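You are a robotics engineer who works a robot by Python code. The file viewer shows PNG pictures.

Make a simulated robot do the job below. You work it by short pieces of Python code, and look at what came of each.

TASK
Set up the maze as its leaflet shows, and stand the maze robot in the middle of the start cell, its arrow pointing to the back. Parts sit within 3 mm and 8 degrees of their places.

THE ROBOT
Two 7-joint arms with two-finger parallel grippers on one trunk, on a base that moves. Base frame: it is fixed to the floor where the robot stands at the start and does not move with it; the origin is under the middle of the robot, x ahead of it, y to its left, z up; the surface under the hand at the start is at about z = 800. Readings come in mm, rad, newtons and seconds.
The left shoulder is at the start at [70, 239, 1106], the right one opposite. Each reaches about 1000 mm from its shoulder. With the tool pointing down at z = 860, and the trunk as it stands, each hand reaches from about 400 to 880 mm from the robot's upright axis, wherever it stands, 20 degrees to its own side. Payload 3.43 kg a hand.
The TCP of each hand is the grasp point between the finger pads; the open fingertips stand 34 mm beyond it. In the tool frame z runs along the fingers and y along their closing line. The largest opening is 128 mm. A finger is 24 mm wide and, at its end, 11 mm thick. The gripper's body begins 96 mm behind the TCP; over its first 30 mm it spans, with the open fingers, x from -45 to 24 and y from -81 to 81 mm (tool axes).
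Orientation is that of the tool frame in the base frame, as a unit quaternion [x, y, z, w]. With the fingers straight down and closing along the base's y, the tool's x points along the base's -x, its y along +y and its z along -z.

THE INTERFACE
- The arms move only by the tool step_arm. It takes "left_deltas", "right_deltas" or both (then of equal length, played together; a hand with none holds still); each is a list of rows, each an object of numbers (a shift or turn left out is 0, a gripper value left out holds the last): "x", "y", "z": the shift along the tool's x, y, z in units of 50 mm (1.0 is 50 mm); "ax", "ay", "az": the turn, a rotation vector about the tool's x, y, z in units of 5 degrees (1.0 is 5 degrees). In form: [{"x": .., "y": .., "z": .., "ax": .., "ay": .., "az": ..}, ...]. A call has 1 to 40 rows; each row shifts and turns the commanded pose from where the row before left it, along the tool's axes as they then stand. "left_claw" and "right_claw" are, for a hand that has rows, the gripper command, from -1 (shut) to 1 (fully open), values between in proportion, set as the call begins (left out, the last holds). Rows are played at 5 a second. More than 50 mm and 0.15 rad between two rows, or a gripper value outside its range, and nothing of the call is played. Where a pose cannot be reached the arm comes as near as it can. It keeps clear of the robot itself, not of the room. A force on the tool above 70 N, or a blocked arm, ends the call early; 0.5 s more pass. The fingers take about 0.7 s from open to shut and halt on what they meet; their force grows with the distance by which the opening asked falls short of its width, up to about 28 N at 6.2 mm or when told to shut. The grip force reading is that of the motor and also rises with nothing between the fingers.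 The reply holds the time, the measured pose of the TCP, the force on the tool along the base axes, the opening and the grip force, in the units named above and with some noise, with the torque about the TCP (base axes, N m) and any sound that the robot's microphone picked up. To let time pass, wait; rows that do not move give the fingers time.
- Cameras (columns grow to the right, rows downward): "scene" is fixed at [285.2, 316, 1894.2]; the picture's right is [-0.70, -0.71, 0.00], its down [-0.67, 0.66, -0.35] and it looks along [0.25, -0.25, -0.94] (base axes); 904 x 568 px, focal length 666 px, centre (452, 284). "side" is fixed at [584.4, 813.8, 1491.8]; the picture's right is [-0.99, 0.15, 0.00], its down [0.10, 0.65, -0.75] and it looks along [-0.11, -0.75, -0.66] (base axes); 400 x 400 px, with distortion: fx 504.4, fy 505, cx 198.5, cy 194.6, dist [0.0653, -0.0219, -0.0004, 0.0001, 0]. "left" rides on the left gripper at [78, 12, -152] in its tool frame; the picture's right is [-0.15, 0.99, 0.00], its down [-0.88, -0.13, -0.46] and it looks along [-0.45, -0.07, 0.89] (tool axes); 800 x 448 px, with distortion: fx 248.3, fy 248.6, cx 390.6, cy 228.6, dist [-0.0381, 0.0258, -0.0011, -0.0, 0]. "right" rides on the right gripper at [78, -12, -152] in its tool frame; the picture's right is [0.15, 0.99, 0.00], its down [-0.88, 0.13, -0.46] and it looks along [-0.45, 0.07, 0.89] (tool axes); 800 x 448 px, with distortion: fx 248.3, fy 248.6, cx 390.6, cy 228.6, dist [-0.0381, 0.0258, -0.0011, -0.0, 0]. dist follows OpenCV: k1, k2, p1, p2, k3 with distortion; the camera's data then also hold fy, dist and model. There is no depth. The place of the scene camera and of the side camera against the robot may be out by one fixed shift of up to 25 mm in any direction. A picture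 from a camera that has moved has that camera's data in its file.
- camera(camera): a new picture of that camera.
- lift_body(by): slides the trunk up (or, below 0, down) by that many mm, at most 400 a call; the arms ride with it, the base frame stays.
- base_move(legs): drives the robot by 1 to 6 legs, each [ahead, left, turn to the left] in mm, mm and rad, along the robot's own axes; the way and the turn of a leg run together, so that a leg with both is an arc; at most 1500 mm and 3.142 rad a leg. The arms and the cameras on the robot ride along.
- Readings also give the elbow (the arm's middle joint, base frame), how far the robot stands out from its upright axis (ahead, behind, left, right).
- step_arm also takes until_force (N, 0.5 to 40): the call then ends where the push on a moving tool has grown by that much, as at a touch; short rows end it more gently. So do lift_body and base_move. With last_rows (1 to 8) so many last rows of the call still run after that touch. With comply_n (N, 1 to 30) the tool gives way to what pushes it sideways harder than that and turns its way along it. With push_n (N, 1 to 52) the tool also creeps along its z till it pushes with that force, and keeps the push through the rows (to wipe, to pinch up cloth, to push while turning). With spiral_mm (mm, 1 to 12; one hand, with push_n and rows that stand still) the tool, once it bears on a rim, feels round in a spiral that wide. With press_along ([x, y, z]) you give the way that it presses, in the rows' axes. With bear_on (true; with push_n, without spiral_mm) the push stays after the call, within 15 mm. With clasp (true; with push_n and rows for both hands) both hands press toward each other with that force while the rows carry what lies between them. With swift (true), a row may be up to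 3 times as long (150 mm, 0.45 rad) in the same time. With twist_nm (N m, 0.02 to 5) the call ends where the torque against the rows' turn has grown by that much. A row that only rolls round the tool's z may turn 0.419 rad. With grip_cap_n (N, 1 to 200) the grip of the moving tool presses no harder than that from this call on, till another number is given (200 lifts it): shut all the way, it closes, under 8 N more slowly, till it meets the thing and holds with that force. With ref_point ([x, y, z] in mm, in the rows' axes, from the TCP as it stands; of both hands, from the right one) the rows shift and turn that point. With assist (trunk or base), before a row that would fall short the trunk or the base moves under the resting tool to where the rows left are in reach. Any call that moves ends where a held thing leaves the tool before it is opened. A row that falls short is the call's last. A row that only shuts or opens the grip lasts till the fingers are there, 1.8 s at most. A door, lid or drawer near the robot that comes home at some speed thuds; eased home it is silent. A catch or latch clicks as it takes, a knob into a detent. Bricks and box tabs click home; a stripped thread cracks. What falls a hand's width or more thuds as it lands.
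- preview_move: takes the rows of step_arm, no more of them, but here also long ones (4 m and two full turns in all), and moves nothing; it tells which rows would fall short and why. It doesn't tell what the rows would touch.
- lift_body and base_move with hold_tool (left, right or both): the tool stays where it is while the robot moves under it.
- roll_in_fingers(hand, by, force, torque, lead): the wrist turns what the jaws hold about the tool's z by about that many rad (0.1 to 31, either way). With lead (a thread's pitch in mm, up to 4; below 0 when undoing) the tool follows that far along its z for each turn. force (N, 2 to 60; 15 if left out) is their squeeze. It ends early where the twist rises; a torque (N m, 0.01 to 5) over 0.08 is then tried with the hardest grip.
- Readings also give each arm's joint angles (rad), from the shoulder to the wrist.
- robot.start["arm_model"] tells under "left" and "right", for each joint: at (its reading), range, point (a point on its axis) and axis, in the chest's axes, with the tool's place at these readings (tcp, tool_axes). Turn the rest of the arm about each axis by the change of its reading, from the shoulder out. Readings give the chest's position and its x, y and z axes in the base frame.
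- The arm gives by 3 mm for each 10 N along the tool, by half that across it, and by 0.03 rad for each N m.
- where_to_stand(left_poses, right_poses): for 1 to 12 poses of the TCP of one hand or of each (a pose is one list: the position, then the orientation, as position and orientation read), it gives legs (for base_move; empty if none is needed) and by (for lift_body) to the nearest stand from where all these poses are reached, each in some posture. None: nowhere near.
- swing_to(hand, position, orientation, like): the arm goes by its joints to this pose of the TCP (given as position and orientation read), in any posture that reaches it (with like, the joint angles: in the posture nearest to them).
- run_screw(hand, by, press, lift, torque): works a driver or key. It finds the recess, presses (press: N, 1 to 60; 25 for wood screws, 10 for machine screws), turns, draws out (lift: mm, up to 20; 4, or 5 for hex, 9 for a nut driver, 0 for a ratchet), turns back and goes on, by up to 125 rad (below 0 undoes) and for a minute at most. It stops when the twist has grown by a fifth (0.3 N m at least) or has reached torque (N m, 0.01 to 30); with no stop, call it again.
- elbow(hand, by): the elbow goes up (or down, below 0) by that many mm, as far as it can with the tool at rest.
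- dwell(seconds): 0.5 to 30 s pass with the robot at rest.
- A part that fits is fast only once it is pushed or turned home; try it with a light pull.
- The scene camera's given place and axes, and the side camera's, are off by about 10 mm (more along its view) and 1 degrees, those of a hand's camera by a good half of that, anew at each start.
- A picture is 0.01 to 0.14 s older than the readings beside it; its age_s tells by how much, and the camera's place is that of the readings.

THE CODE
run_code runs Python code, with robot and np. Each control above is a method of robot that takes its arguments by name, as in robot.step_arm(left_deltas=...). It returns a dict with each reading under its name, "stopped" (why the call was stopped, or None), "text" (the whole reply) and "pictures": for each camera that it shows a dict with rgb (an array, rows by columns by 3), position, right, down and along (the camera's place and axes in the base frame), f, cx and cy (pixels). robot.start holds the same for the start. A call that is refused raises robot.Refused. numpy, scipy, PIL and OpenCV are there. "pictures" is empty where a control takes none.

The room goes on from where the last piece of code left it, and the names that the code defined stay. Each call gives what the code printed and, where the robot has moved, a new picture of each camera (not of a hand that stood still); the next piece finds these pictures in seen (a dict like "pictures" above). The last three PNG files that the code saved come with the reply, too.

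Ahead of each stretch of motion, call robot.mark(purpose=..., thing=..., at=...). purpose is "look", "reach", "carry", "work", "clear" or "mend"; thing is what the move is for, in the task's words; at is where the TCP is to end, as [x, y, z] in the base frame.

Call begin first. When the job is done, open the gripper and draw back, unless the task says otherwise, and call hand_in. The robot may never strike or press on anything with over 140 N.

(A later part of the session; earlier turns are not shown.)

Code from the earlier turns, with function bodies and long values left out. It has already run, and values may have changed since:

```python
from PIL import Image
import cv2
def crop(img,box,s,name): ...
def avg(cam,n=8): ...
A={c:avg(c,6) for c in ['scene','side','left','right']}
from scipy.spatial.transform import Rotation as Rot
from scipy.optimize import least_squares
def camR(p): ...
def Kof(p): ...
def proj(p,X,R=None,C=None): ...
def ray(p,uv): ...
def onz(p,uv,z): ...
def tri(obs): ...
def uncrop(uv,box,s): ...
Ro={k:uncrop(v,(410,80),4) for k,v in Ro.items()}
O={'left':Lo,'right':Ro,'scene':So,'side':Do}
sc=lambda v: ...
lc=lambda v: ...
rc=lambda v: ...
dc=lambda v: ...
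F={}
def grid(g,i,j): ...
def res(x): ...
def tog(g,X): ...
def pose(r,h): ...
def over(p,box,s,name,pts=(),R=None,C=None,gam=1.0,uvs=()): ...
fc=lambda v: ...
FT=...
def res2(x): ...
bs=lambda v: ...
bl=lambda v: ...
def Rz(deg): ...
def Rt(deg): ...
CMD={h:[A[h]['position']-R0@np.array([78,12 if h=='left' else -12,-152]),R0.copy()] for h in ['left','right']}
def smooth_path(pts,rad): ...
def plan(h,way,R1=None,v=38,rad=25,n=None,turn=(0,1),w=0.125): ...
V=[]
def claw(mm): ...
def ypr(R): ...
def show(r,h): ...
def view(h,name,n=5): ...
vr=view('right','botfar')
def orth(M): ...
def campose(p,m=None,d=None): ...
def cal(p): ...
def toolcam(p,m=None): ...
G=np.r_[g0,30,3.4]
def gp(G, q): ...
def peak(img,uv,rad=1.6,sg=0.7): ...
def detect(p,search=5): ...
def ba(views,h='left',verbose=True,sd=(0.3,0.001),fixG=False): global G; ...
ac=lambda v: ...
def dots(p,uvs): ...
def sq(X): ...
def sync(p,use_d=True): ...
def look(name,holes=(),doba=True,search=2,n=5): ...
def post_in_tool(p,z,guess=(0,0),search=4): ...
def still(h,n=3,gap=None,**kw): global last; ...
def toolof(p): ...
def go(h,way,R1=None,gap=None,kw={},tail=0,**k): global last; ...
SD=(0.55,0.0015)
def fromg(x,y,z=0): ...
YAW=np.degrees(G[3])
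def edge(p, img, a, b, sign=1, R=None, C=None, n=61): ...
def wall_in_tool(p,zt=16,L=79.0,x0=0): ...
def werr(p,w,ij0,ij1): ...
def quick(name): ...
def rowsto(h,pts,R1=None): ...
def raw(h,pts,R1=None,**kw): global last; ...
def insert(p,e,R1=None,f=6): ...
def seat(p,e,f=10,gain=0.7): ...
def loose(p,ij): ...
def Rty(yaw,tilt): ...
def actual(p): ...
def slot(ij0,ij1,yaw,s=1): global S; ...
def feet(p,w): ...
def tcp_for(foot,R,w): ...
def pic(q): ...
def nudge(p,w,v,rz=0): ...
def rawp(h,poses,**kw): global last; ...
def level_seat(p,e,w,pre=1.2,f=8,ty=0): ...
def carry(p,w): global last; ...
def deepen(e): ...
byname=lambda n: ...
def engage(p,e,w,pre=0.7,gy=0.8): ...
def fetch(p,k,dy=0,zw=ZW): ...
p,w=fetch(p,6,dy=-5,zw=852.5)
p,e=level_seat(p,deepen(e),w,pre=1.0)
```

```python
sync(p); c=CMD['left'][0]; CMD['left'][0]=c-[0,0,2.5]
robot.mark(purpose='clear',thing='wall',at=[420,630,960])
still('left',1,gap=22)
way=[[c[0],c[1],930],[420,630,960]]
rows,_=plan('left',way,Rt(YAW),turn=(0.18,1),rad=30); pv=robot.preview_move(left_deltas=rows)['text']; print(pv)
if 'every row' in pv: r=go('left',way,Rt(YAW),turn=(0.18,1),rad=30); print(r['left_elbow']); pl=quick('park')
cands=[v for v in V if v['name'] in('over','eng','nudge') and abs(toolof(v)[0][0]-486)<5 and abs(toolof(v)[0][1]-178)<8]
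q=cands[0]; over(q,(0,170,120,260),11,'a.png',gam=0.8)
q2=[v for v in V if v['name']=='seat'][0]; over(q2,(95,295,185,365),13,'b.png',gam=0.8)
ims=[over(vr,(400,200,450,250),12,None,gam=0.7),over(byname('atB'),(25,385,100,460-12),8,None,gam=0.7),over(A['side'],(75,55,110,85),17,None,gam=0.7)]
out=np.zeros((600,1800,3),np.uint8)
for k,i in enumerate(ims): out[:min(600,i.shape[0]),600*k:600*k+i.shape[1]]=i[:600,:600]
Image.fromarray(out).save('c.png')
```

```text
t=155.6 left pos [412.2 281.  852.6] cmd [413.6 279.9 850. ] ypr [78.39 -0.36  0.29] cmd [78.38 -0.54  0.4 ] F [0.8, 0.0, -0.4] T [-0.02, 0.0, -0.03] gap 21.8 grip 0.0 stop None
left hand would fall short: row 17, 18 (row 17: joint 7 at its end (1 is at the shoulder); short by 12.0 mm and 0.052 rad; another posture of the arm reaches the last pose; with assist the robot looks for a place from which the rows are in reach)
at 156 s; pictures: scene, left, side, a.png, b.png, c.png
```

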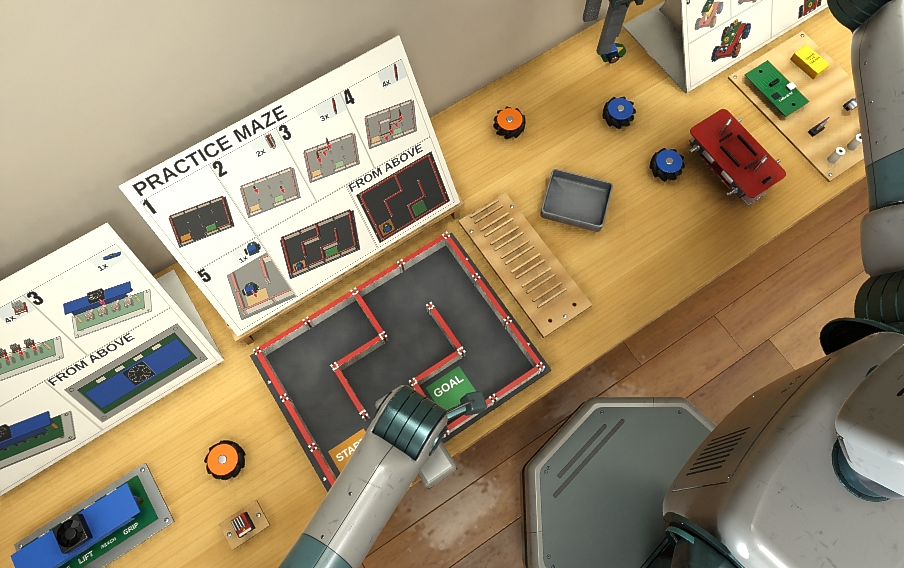

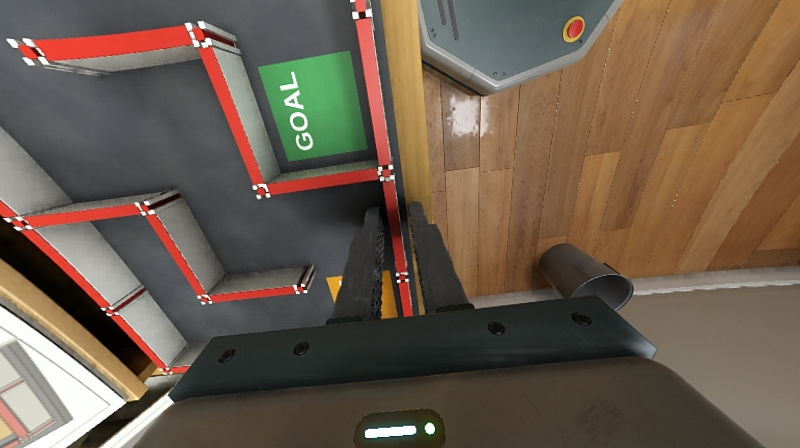

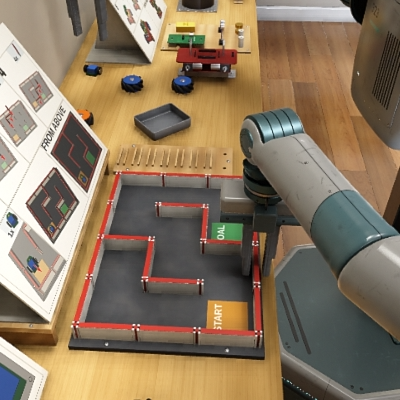

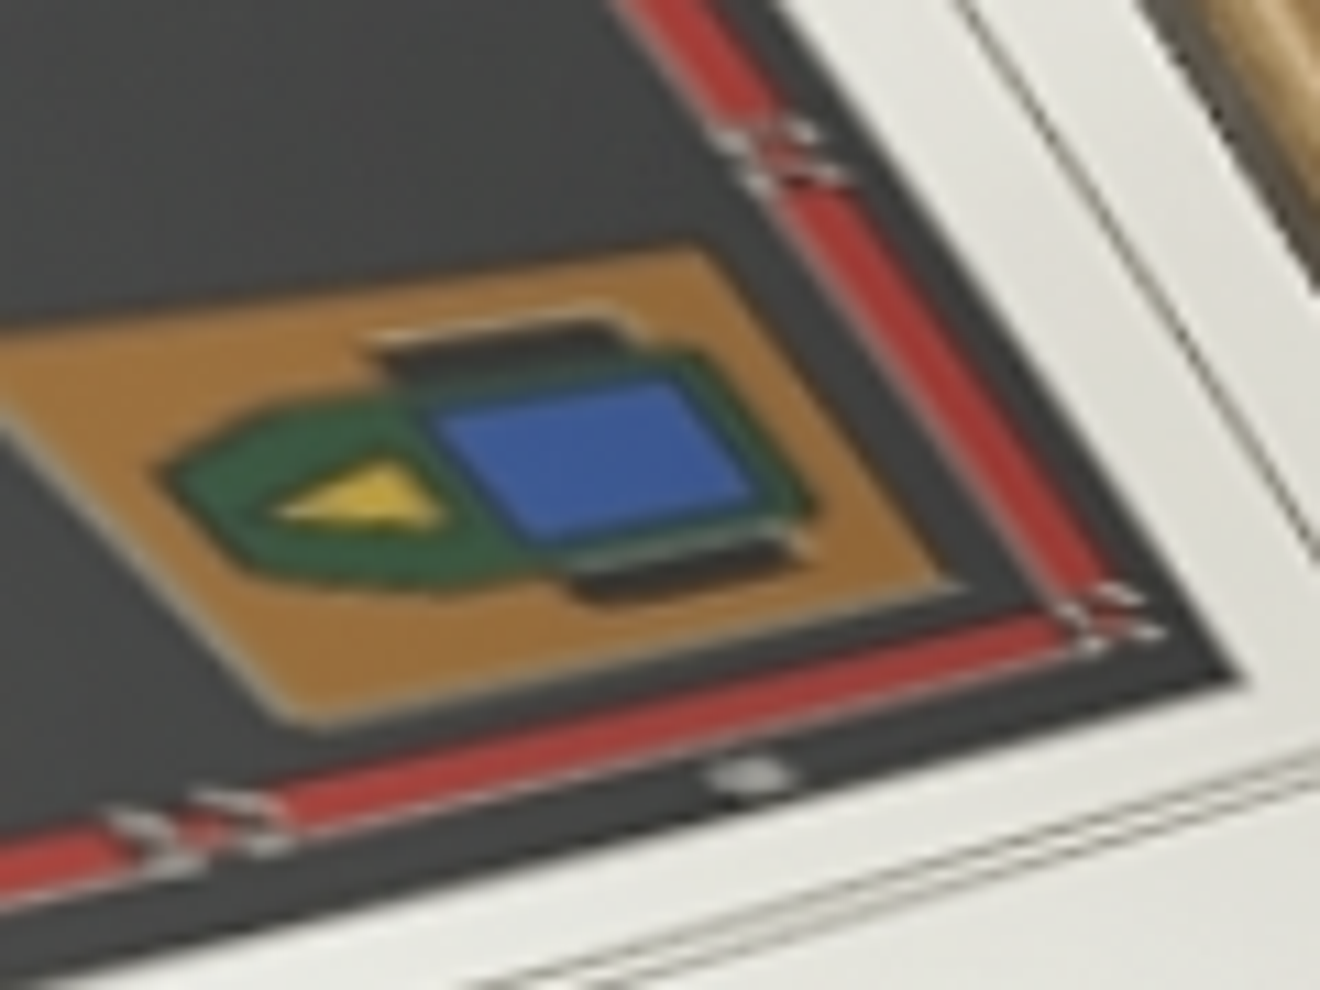

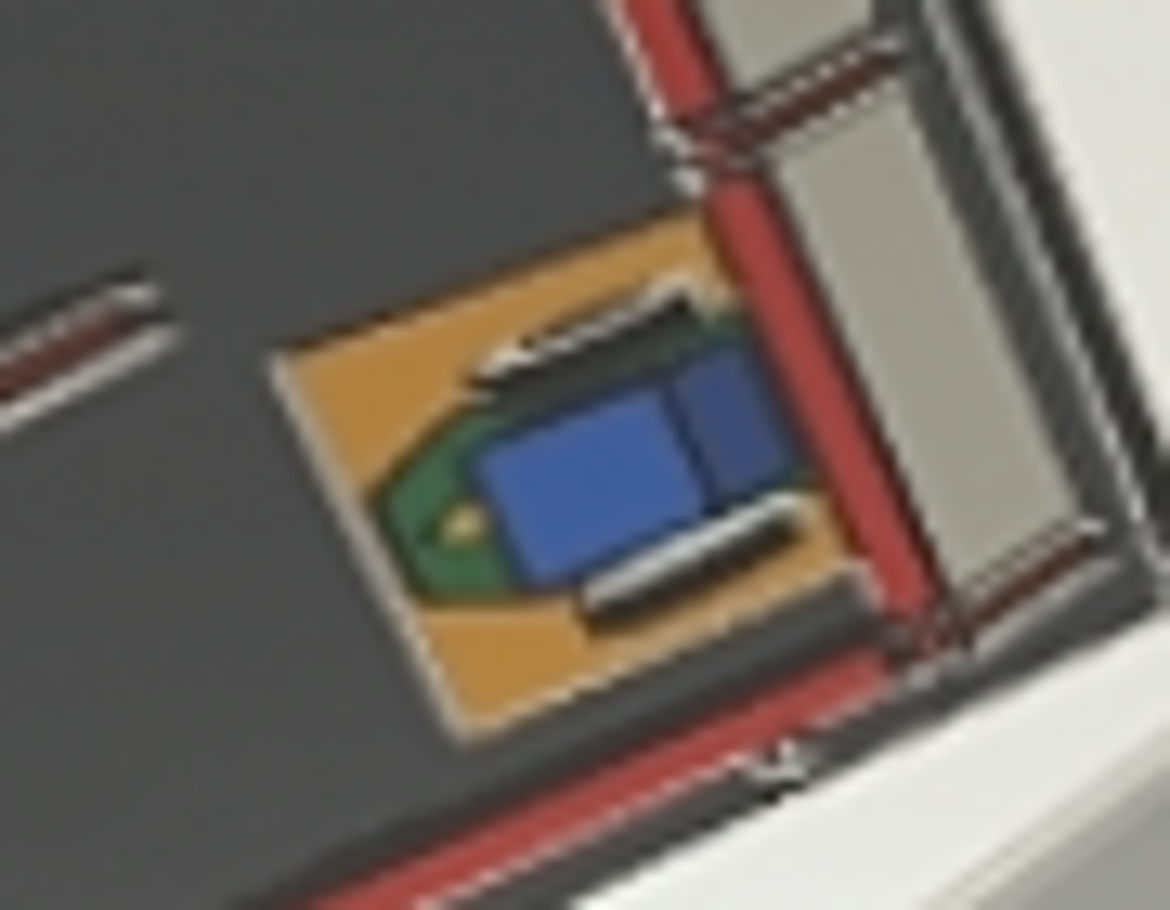

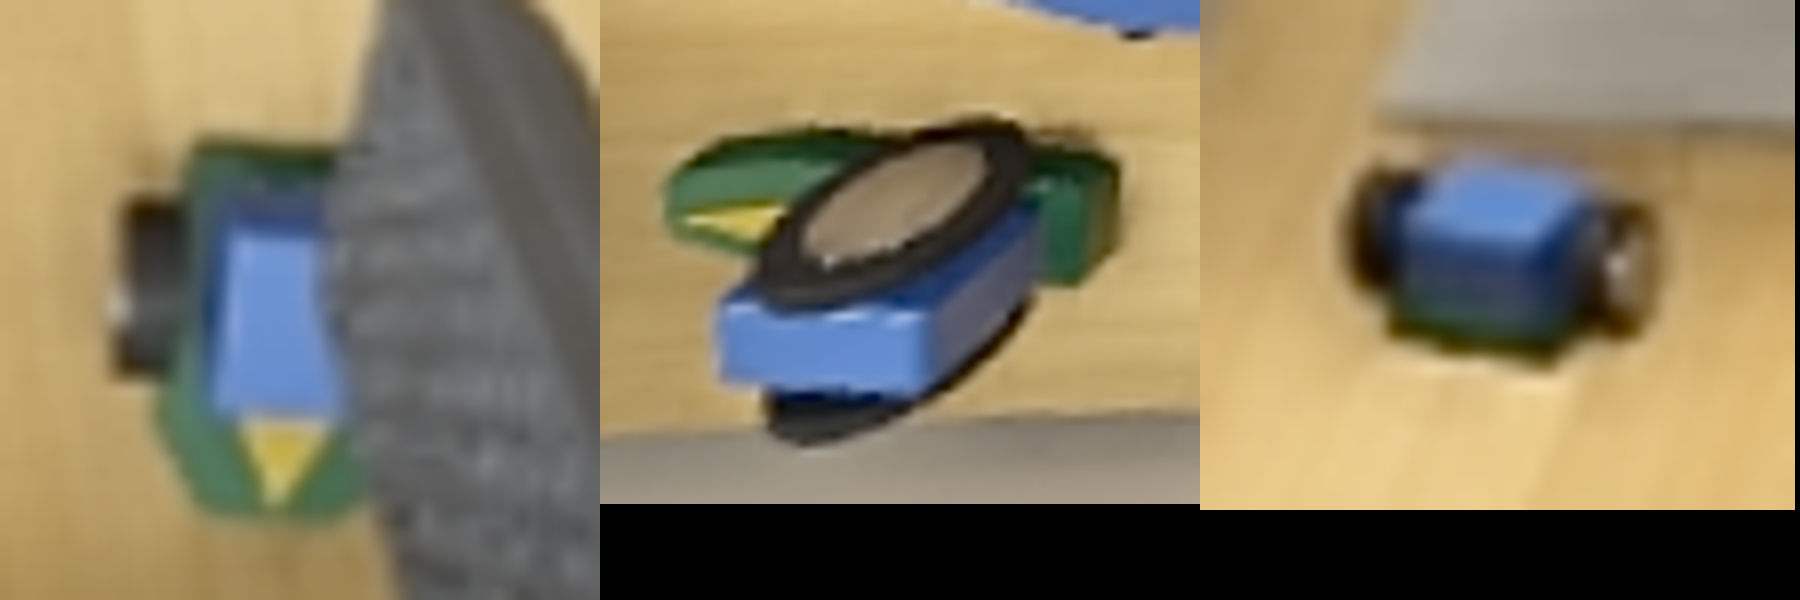

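```python
rows,_=plan('left',way,Rt(15),turn=(0.18,1),rad=30); pv=robot.preview_move(left_deltas=rows)['text']; print(pv)
if 'every row' in pv: r=go('left',way,Rt(15),turn=(0.18,1),rad=30); print(r['left_elbow']); pl=quick('park')
# start square on the real board
qs=[v for v in V if v['name']=='seat'][1]
print([tog(G,onz(cal(qs),u,G[2]-30)) for u in [(388.5,39.5),(489,21.5),(486,128),(401,140.5)]])
def nrm(p,uv):
    K,d=Kof(p); return cv2.undistortPointsIter(np.array([[uv]],float),K,d,None,None,(3,200,1e-12))[0,0]
u11=lambda v:uncrop(v,(0,170),11)
Ln=lambda a,b:np.cross(np.r_[nrm(q,u11(a)),1],np.r_[nrm(q,u11(b)),1])
l_r,l_f,l_l,l_b=Ln((10,330),(690,240)),Ln((710,252),(945,578)),Ln((930,595),(330,728)),Ln((270,708),(10,430))
X=lambda a,b:np.cross(a,b)[:2]/np.cross(a,b)[2]
src=np.array([X(l_l,l_f),X(l_f,l_r),X(l_r,l_b),X(l_b,l_l)]); hs=32
Hh=cv2.getPerspectiveTransform(np.float32([(-hs,-hs),(hs,-hs),(hs,hs),(-hs,hs)]),np.float32(src))
gx,gy=np.meshgrid(np.arange(-55,55,0.1),np.arange(55,-55,-0.1)); n=np.c_[gx.ravel(),gy.ravel(),np.ones(gx.size)]@Hh.T; n/=n[:,2:]
uv=proj(q,n,np.eye(3),np.zeros(3)).reshape(gx.shape+(2,)).astype(np.float32)
im=cv2.remap(q['rgb'],uv[...,0],uv[...,1],cv2.INTER_CUBIC)
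for k in range(-50,51,10):
    for j in range(-50,51,10): cv2.drawMarker(im,(550+10*k,550+10*j),(0,255,255),cv2.MARKER_CROSS,21 if k==j==0 else 7,1)
Image.fromarray(im).save('a.png')
```

```text
every row is in reach
t=159.4 left pos [421.1 630.3 960.5] cmd [420. 630. 960.] ypr [15.17  0.44 -0.17] cmd [15.  0.  0.] F [0.8, -0.6, 0.3] T [0.04, -0.01, 0.01] gap 21.8 grip 0.0 stop None
[94.6, 668.7, 1114.3]
park 32 rms 0.16 tool [421.5  630.46 960.03] d [ 0.36  0.35 -0.33]
[array([ 13.71, -77.19, -30.  ]), array([ 13.77, -13.16, -30.  ]), array([ 76.8 , -13.35, -30.  ]), array([ 76.62, -77.07, -30.  ])]
at 159 s; pictures: scene, left, side, a.png
```

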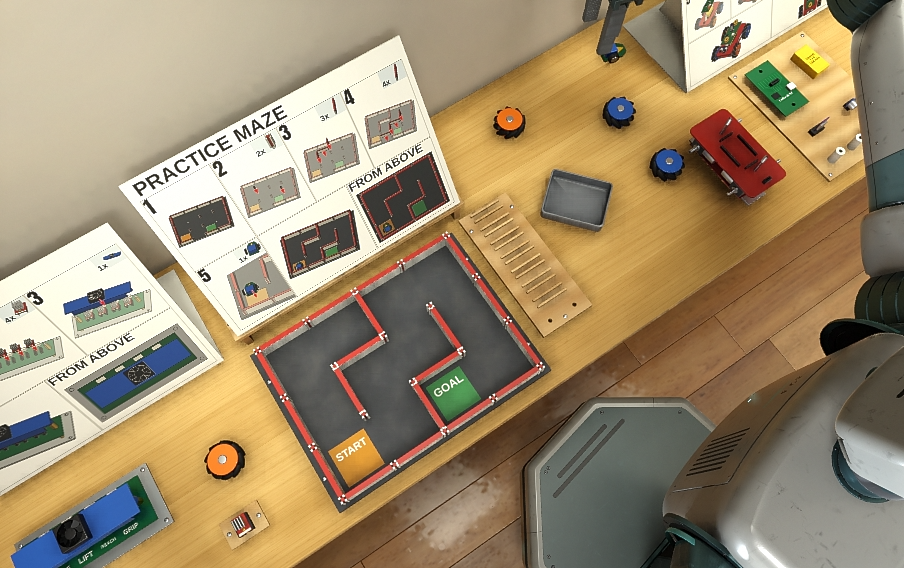

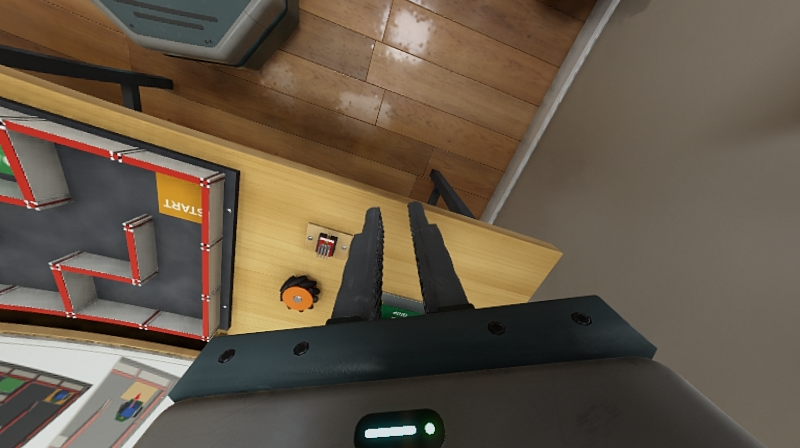

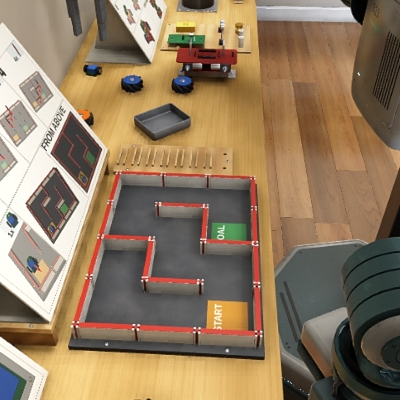

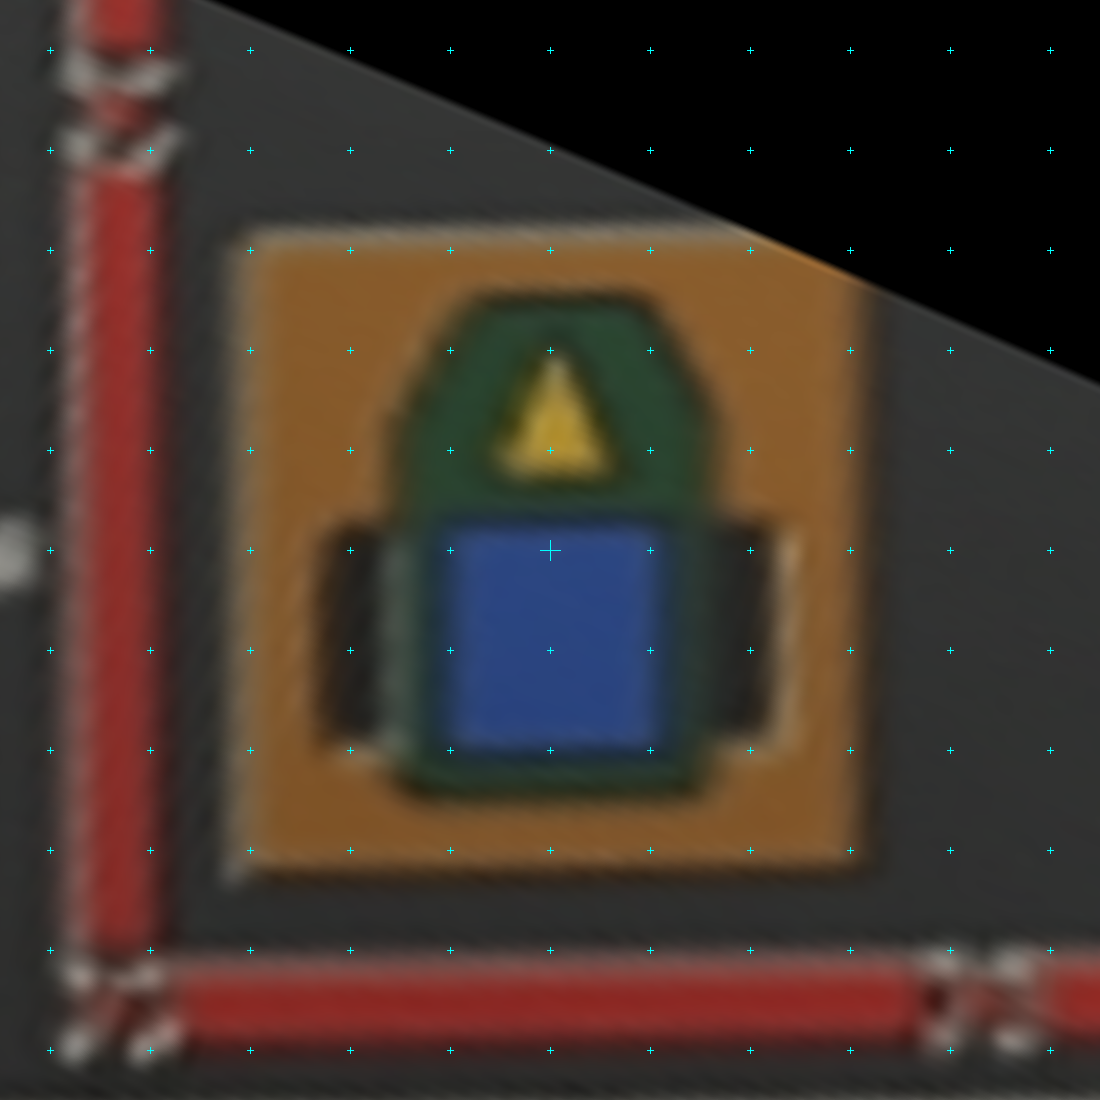

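```python
FT['right']=FT['right'][:3]
ar=A['right']; ar['holes']=[(3,1),(1,2)]; ar['tool']=toolof(ar); print(detect(ar,3))
ar['obs']=np.r_[ar['obs'],np.array([list(k)+[0,0,0]+list(u) for k,u in Ro.items()])]
VR=[ar]; ba(VR,'right',sd=SD,fixG=True)
vr2=view('right','botfar2',6); print(toolof(vr2)[0],ypr(toolof(vr2)[1]),last['right_joint angles'])
# refit fixed cameras on the known grid
def fitcam(c):
    def f(d):
        R=Rot.from_rotvec(d[3:]).as_matrix()@camR(A[c]); C=A[c]['position']+d[:3]
        Xs=[gp(G,[k+(0,0,0)])[0] for k in O[c]]; U=list(O[c].values())
        if c=='scene':
            for k in range(7): Xs+=[fromg(92.8+30.85*k,-449+40.6),fromg(92.8+30.85*k,-449-40.6)]; U+=[F['wl%d'%k][c],F['wr%d'%k][c]]
        return np.r_[((proj(A[c],Xs,R,C)-U)/0.4).ravel(),d[:3]/15,d[3:]/0.015]
    d=least_squares(f,np.zeros(6),loss='soft_l1').x; R=Rot.from_rotvec(d[3:]).as_matrix()@camR(A[c]); print(c,d[:3])
    return dict(avg(c,6),position=A[c]['position']+d[:3],right=R[:,0],down=R[:,1],along=R[:,2])
SC=fitcam('scene'); DC=fitcam('side')
over(SC,(580,0,740,110),9,'a.png',gam=0.8)
over(vr2,(320,180,480,320),8,'b.png',gam=0.8)
over(DC,(70,0,180,90),11,'c.png',gam=0.8)
```

```text
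50
G [441.35 414.25 837.2   -0.2   89.85  30.08   3.63] yaw -11.513 +- [0.2  0.19 0.29]
mount [-7.47  3.36  7.38] [0.43 0.19 0.17] +- [0.58 0.5  0.73] [0.1  0.1  0.09]
  startright 65 rms 0.25 d [-0.2  -0.02 -0.07] [-0.02  0.02 -0.02] read-cam [ 0.55 -0.84  0.29]
[ 679.75 -399.82  980.26] [-119.78    0.21    0.1 ] [1.834, 0.845, -1.712, 1.367, -1.41, 1.66, -0.532]
scene [  9.83  -4.58 -32.08]
side [  6.36   6.65 -18.43]
at 159 s; pictures: a.png, b.png, c.png
```

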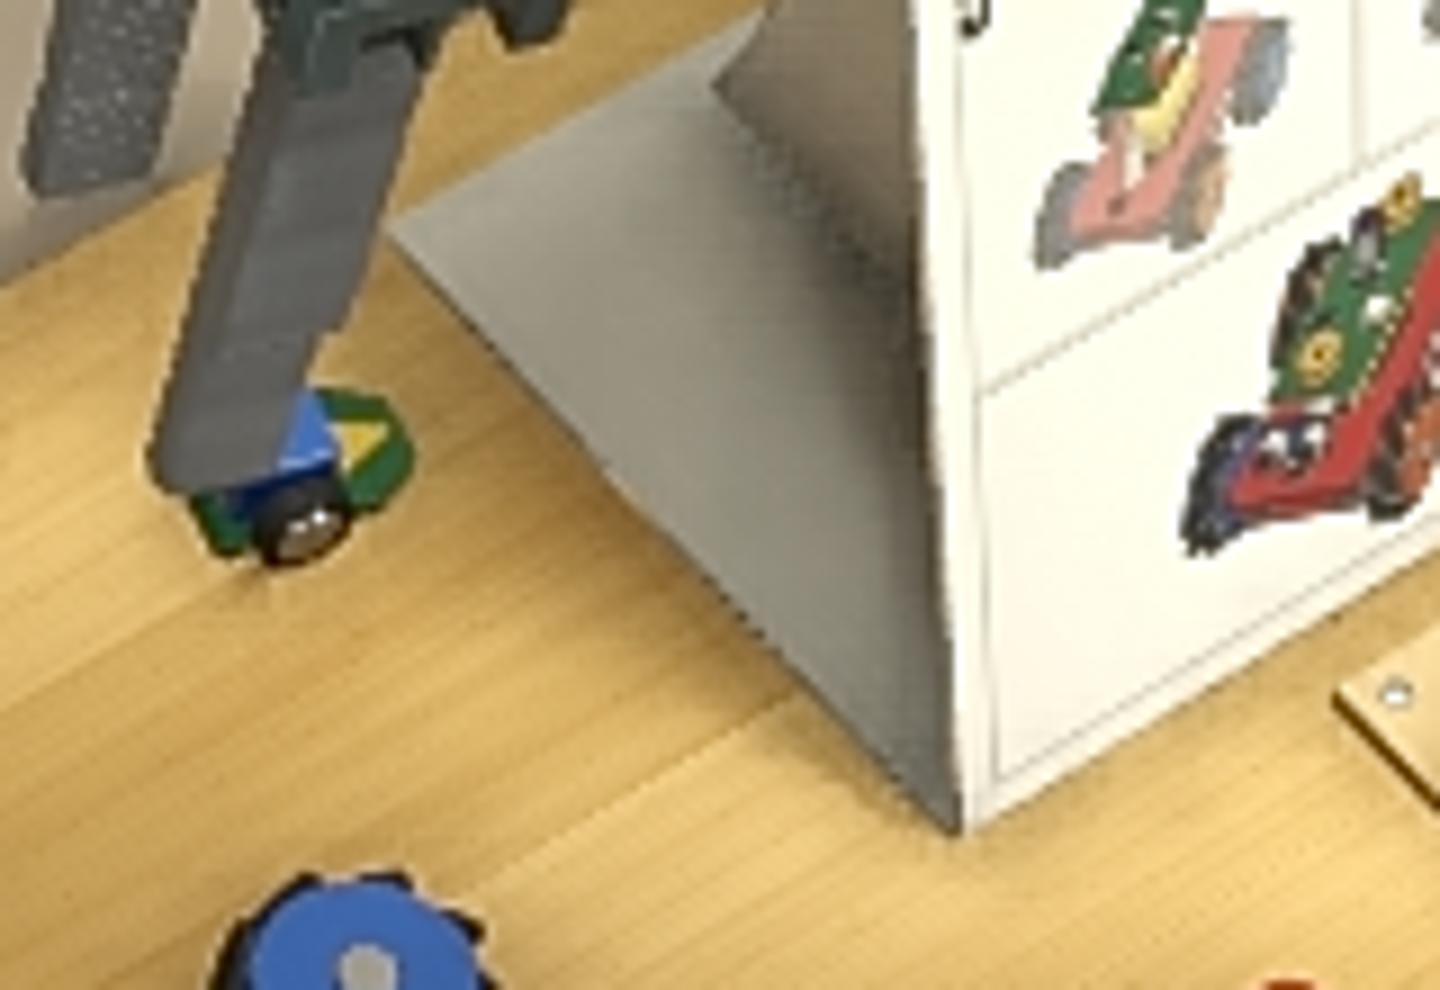

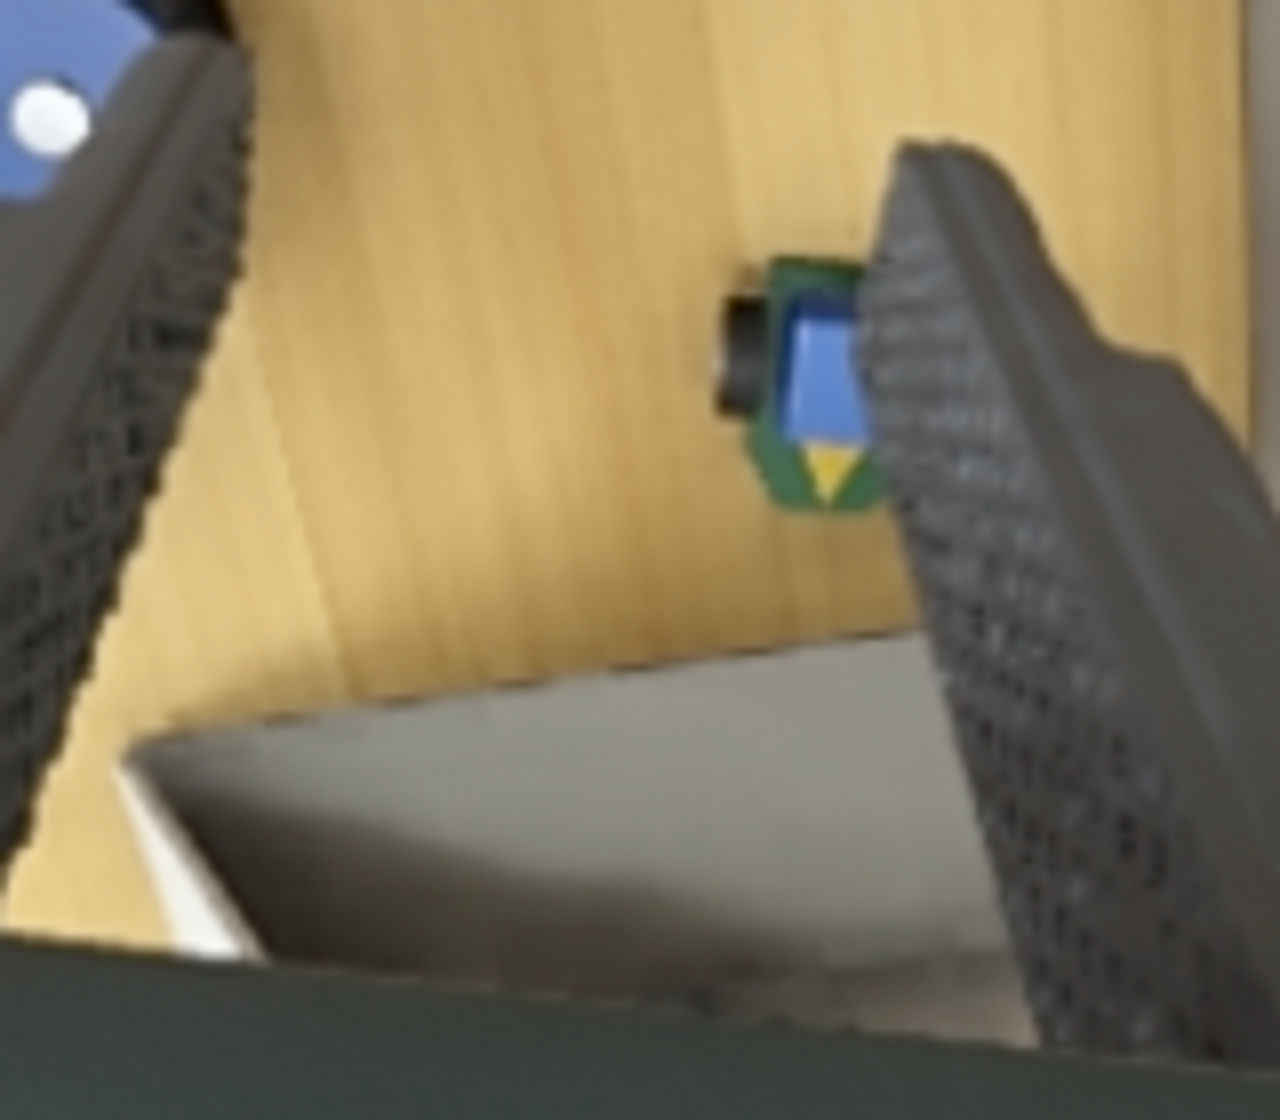

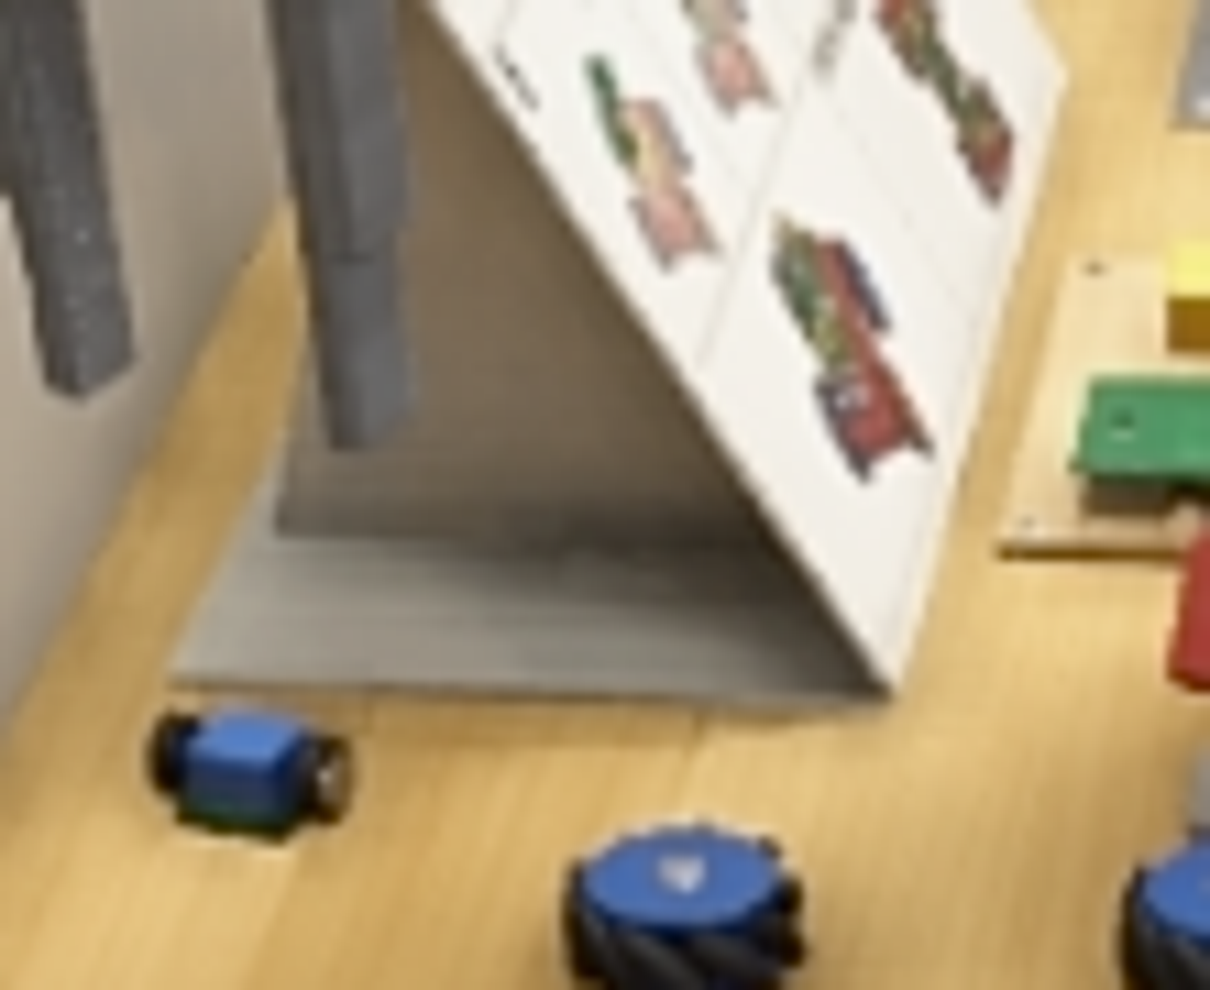

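```python
s9=lambda v:uncrop(v,(580,0),9); r8=lambda v:uncrop(v,(320,180),8); d11=lambda v:uncrop(v,(70,0),11); cr=cal(vr2)
c0=tri([(SC,s9((962,835))),(cr,r8((118,762))),(DC,d11((895,697))),(cal(ar),(212,164))]); print('card foot',c0,tog(G,c0))
def plane(p,a,b): n=np.cross(ray(p,a),ray(p,b)); return n/np.linalg.norm(n)
N=np.array([plane(SC,s9((960,825)),s9((906,5))),plane(DC,d11((893,692)),d11((425,3))),plane(cr,r8((125,762)),r8((268,960)))])
dv=np.linalg.svd(N)[2][-1]; dv*=np.sign(dv[2]); print('edge dir',dv/dv[2])
print('base rear',tri([(SC,s9((390,228))),(DC,d11((168,682)))]))
atB=cal(byname('atB')); a8=lambda v:uncrop((v[0]-600,v[1]),(25,385),8); cl=cal(A['left'])
BK={'rear-left':[(SC,bs((272,310))),(cl,bl((515,578))),(atB,a8((925,398)))],
    'front-left':[(SC,bs((445,265))),(cl,bl((320,550))),(atB,a8((722,380)))],
    'front-right':[(SC,bs((520,410))),(cl,bl((270,435))),(atB,a8((718,305))),(cr,r8((785,438)))],
    'rear-right':[(SC,bs((358,462))),(cl,bl((480,462))),(atB,a8((928,314))),(cr,r8((797,317)))]}
BP={k:tri(v) for k,v in BK.items()}
for k in BP: print(k,BP[k],[ (proj(c,BP[k])[0]-u).round(1) for c,u in BK[k]])
bc=np.mean(list(BP.values()),0); f_=(BP['front-left']+BP['front-right']-BP['rear-left']-BP['rear-right'])/2; l_=(BP['front-left']-BP['front-right']+BP['rear-left']-BP['rear-right'])/2
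print(bc,np.linalg.norm(f_),np.linalg.norm(l_),np.degrees(np.arctan2(f_[1],f_[0])),np.degrees(np.arctan2(l_[1],l_[0]))-90)
tip=tri([(SC,bs((618,352))),(atB,a8((676,216))),(cr,r8((828,503)))]); print('arrow tip',tip,np.degrees(np.arctan2(*(tip-bc)[[1,0]])))
E=c0[None]+dv[None]/dv[2]*np.arange(0,330,2)[:,None]
def clear(t,R):
    e=(E-t)@R; out=[]
    for lo,hi in [((-45,-64,-140),(24,64,-96)),((-50,-50,-290),(50,50,-140)),((40,-40,-200),(110,20,-140))]:
        out.append(np.linalg.norm(np.maximum(0,np.maximum(np.array(lo)-e,e-np.array(hi))),axis=1).min())
    return np.round(out)
for psi in(-120,-30,-210): print(psi,clear(np.r_[bc[:2],843],Rt(psi)))
sq_=[v for v in V if v['name']=='seat'][0]
```

```text
card foot [ 530.76 -525.62  802.88] [ 275.35 -903.06  -34.31]
edge dir [ 0.6  -0.15  1.  ]
base rear [ 716.42 -565.02  798.12]
rear-left [ 708.   -485.78  819.11] [array([ 0.2, -0.3]), array([-0.3, -0.2]), array([ 1.5, -0.3])]
front-left [ 698.04 -506.3   818.42] [array([ 0.4, -0.6]), array([-0.3, -0.5]), array([ 2.3, -0. ])]
front-right [ 679.17 -499.    817.34] [array([ 0.7, -1.3]), array([ 0.4, -0.3]), array([ 1.6, -0.4]), array([-0.7, -0.7])]
rear-right [ 688.5  -478.55  817.09] [array([ 0. , -0.9]), array([-0.1, -0.3]), array([ 1.1, -0.5]), array([-0.6, -0.2])]
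[ 693.43 -492.41  817.99] 22.643750502596163 20.571076799162196 -115.20073352850635 -110.74264249568422
arrow tip [ 680.93 -523.19  803.29] -112.09925428705262
-120 [ 34.  10. 108.]
-30 [15. 10. 45.]
-210 [15. 10. 51.]
at 159 s; pictures: none, as the robot has not moved
```

```python
sync(vr2); HD=-113.5; RG=Rty(HD,12); tipG=np.r_[bc[:2],805.0]; TG=tipG-RG@[0,0,34]; TH=TG-RG@[0,0,38]; print(TG,TH,clear(TG,RG),clear(TH,RG))
rows,_=plan('right',[TH-RG@[0,0,30],TH],RG,v=30,rad=15); print(robot.preview_move(right_deltas=rows)['text'])
robot.mark(purpose='reach',thing='maze robot',at=list(TG))
r=go('right',[TH-RG@[0,0,30],TH],RG,gap=66,v=30,rad=15,tail=2); print(r['right_elbow'])
vh=view('right','bothover',6)
over(cal(vh),(330,160,460,260),11,'a.png',list(BP.values())+[tip],gam=0.7)
```

```text
[ 696.25 -485.93  838.26] [ 699.4  -478.68  875.43] [ 64.  64. 153.] [ 68.  68. 157.]
every row is in reach
t=161.8 right pos [ 698.9 -478.2  874.4] cmd [ 699.4  -478.68  875.43] ypr [-112.77    4.68  -11.24] cmd [-113.04    4.76  -11.03] F [-0.4, 0.2, 0.5] T [-0.02, -0.01, 0.02] gap 66.1 grip 0.0 stop None
[388.2, -522.1, 1139.1]
at 162 s; pictures: scene, right, side, a.png
```

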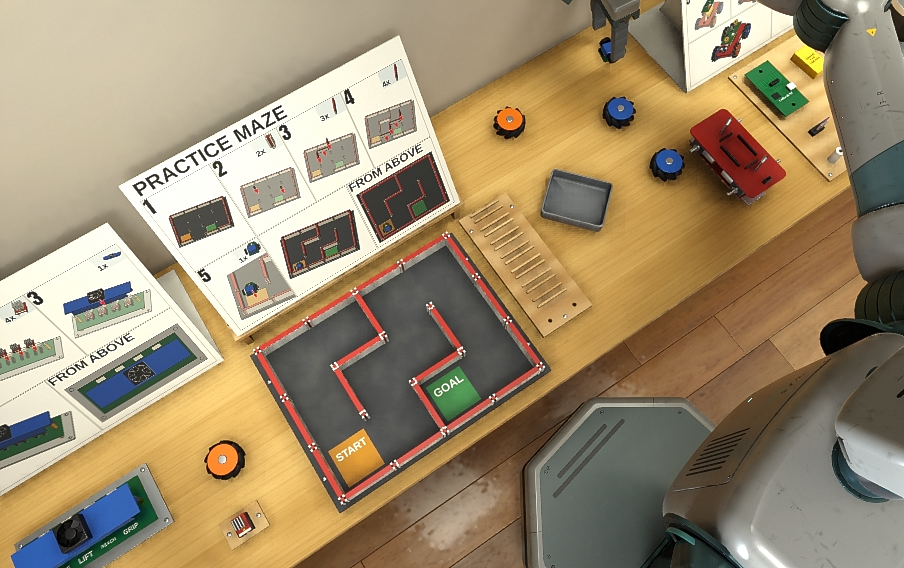

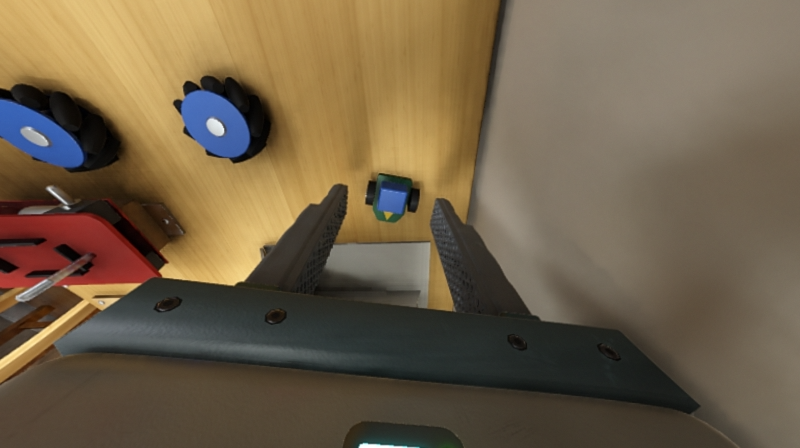

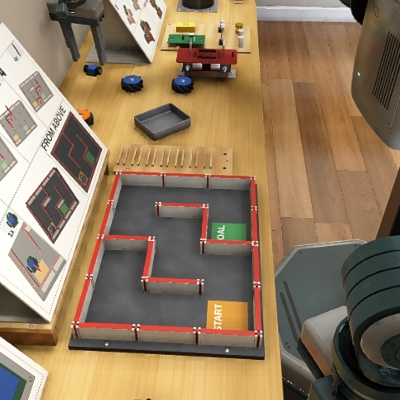

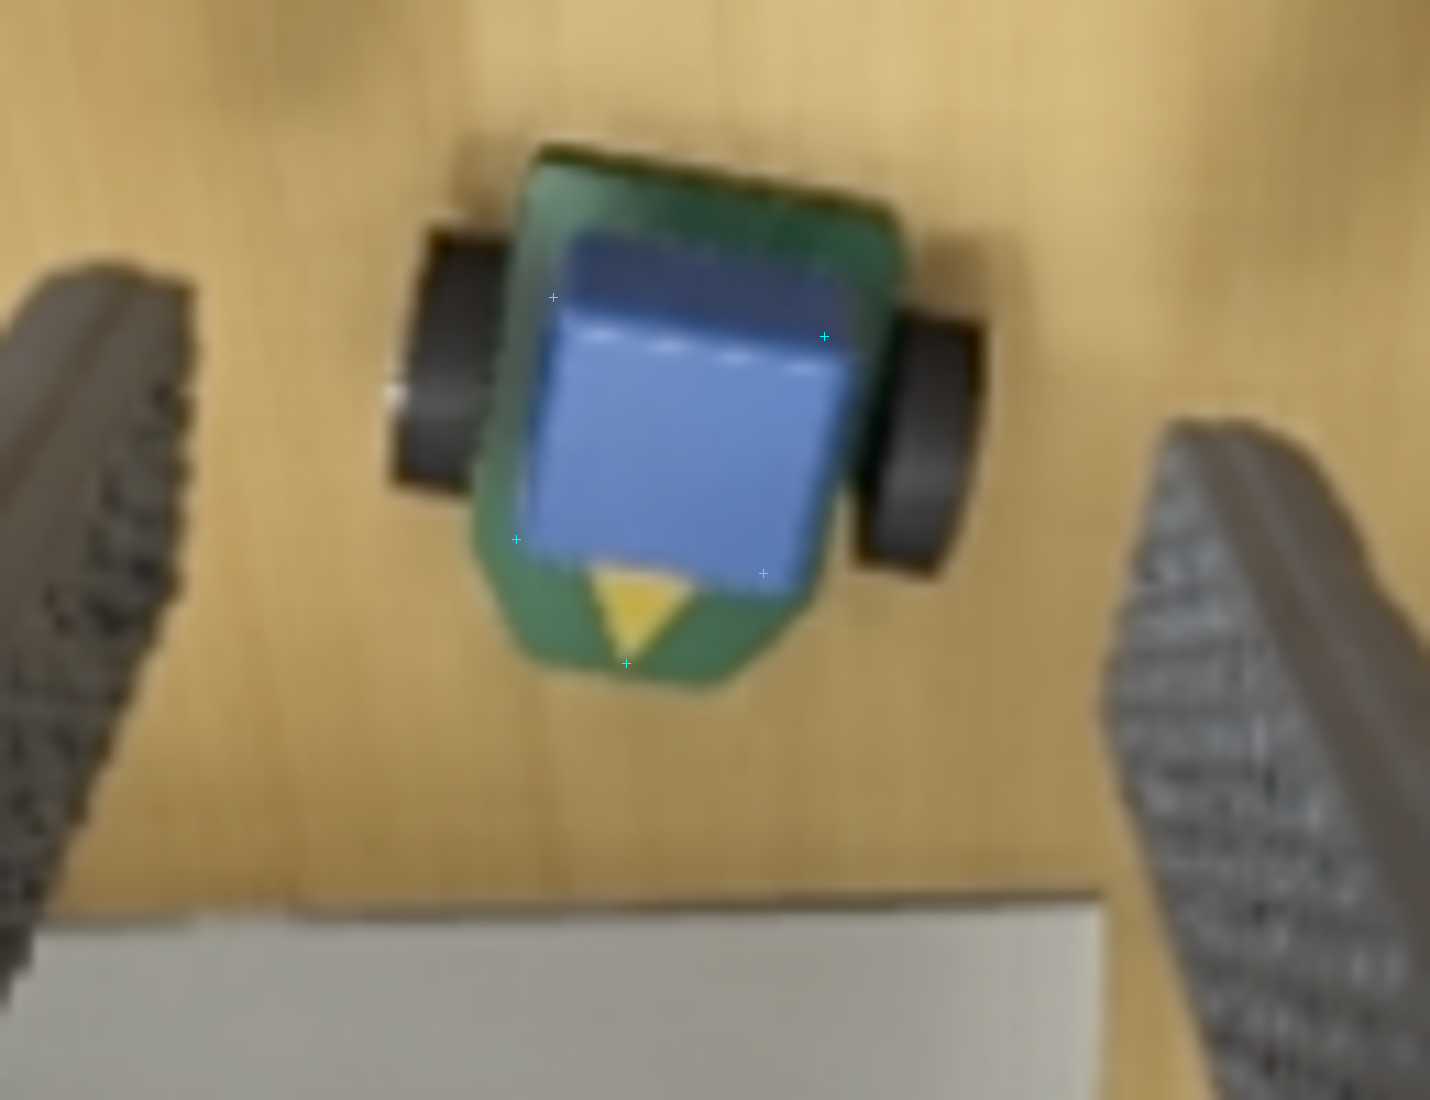

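```python
h11=lambda v:uncrop(v,(330,160),11); ch=cal(vh)
HV={'rear-left':h11((850,357)),'front-left':h11((795,598)),'front-right':h11((520,552)),'rear-right':h11((558,312))}
for k in BK: print(k,tri(BK[k]+[(ch,HV[k])]*3),tri([BK[k][2],(ch,HV[k])]),tri([BK[k][1],(ch,HV[k])]))
print('tip',tri([(atB,a8((676,216))),(ch,h11((628,665)))]))
print('card base',tri([(SC,s9((390,228))),(DC,d11((168,682))),(ch,h11((1104,897)))]))
for z in(818,820,822):
    Xs={k:onz(ch,u,z) for k,u in HV.items()}; f_=(Xs['front-left']+Xs['front-right']-Xs['rear-left']-Xs['rear-right'])/2; l_=(Xs['front-left']-Xs['front-right']+Xs['rear-left']-Xs['rear-right'])/2
    print(z,np.mean(list(Xs.values()),0),np.linalg.norm(f_),np.linalg.norm(l_),np.degrees(np.arctan2(f_[1],f_[0])),np.degrees(np.arctan2(l_[1],l_[0]))-90)
for z in(803,805):
    Y=[onz(ch,h11(u),z) for u in[(715,192),(625,678)]]; print('plate',Y,np.linalg.norm(Y[0]-Y[1]),np.mean(Y,0))
Y=np.array([onz(ch,h11(u),809) for u in[(428,228),(390,482),(988,322),(940,578)]]); print('wheels',Y,Y.mean(0),np.linalg.norm(Y[0]-Y[2]),np.linalg.norm(Y[0]-Y[1]))
qa=cal(byname('gripW4')); over(qa,(340,235,640,330),5,'a.png',[fromg(x,-377,z) for x in(0,45,90) for z in(-30,-38,-40)],gam=0.7)
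ST=fromg(45,-45,-30); RP=Rty(YAW,12); TP=fromg(36,-45,-30+7)-RP@[0,0,34]; print(TP)
rows,_=plan('right',[[TG[0],TG[1]+25,915],[520,-60,925],[TP[0],TP[1],925],TP],RP,v=40,rad=30,turn=(0.08,0.9)); print(len(rows),robot.preview_move(right_deltas=rows)['text'])
```

```text
rear-left [ 709.31 -488.18  817.89] [ 709.33 -488.48  818.55] [ 709.6  -488.62  817.5 ]
front-left [ 699.71 -509.55  816.92] [ 699.62 -510.43  817.27] [ 700.27 -509.49  817.37]
front-right [ 679.28 -499.68  817.28] [ 679.19 -500.16  817.56] [ 679.45 -499.74  817.89]
rear-right [ 688.64 -479.33  816.94] [ 688.68 -479.58  817.44] [ 688.97 -479.38  817.27]
tip [ 680.84 -523.61  803.7 ]
card base [ 717.   -566.3   797.27]
818 [ 694.33 -494.39  818.  ] 22.75402868503771 22.694889480160874 -114.45995403507868 -114.78100773392649
820 [ 694.73 -493.16  820.  ] 22.50473812989678 22.44624684743478 -114.4599540350789 -114.78100773392649
822 [ 695.13 -491.94  822.  ] 22.25544757475573 22.197604214708626 -114.45995403507847 -114.78100773392649
plate [array([ 700.57, -479.99,  803.  ]), array([ 680.28, -525.  ,  803.  ])] 49.37301961047768 [ 690.43 -502.5   803.  ]
plate [array([ 700.88, -479.01,  805.  ]), array([ 680.79, -523.56,  805.  ])] 48.873166885479364 [ 690.83 -501.29  805.  ]
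wheels [[ 678.91 -474.5   809.  ]
 [ 668.3  -496.19  809.  ]
 [ 719.66 -493.4   809.  ]
 [ 710.88 -516.8   809.  ]] [ 694.44 -495.22  809.  ] 44.917076997864676 24.14811176026198
[460.68 364.37 847.44]
27 right hand would fall short: row 23, 24, 25 (row 23: joint 2 at its end (1 is at the shoulder); short by 33.0 mm and 0.07 rad; no clear posture reaches the last pose from here; it does with the base 0.0 mm ahead and 100.0 to the left; it does with the tool turned by [0.436, 0.297, 0.07] rad about the base axes; with assist the robot looks for a place from which the rows are in reach)
at 162 s; pictures: scene, side, a.png
```

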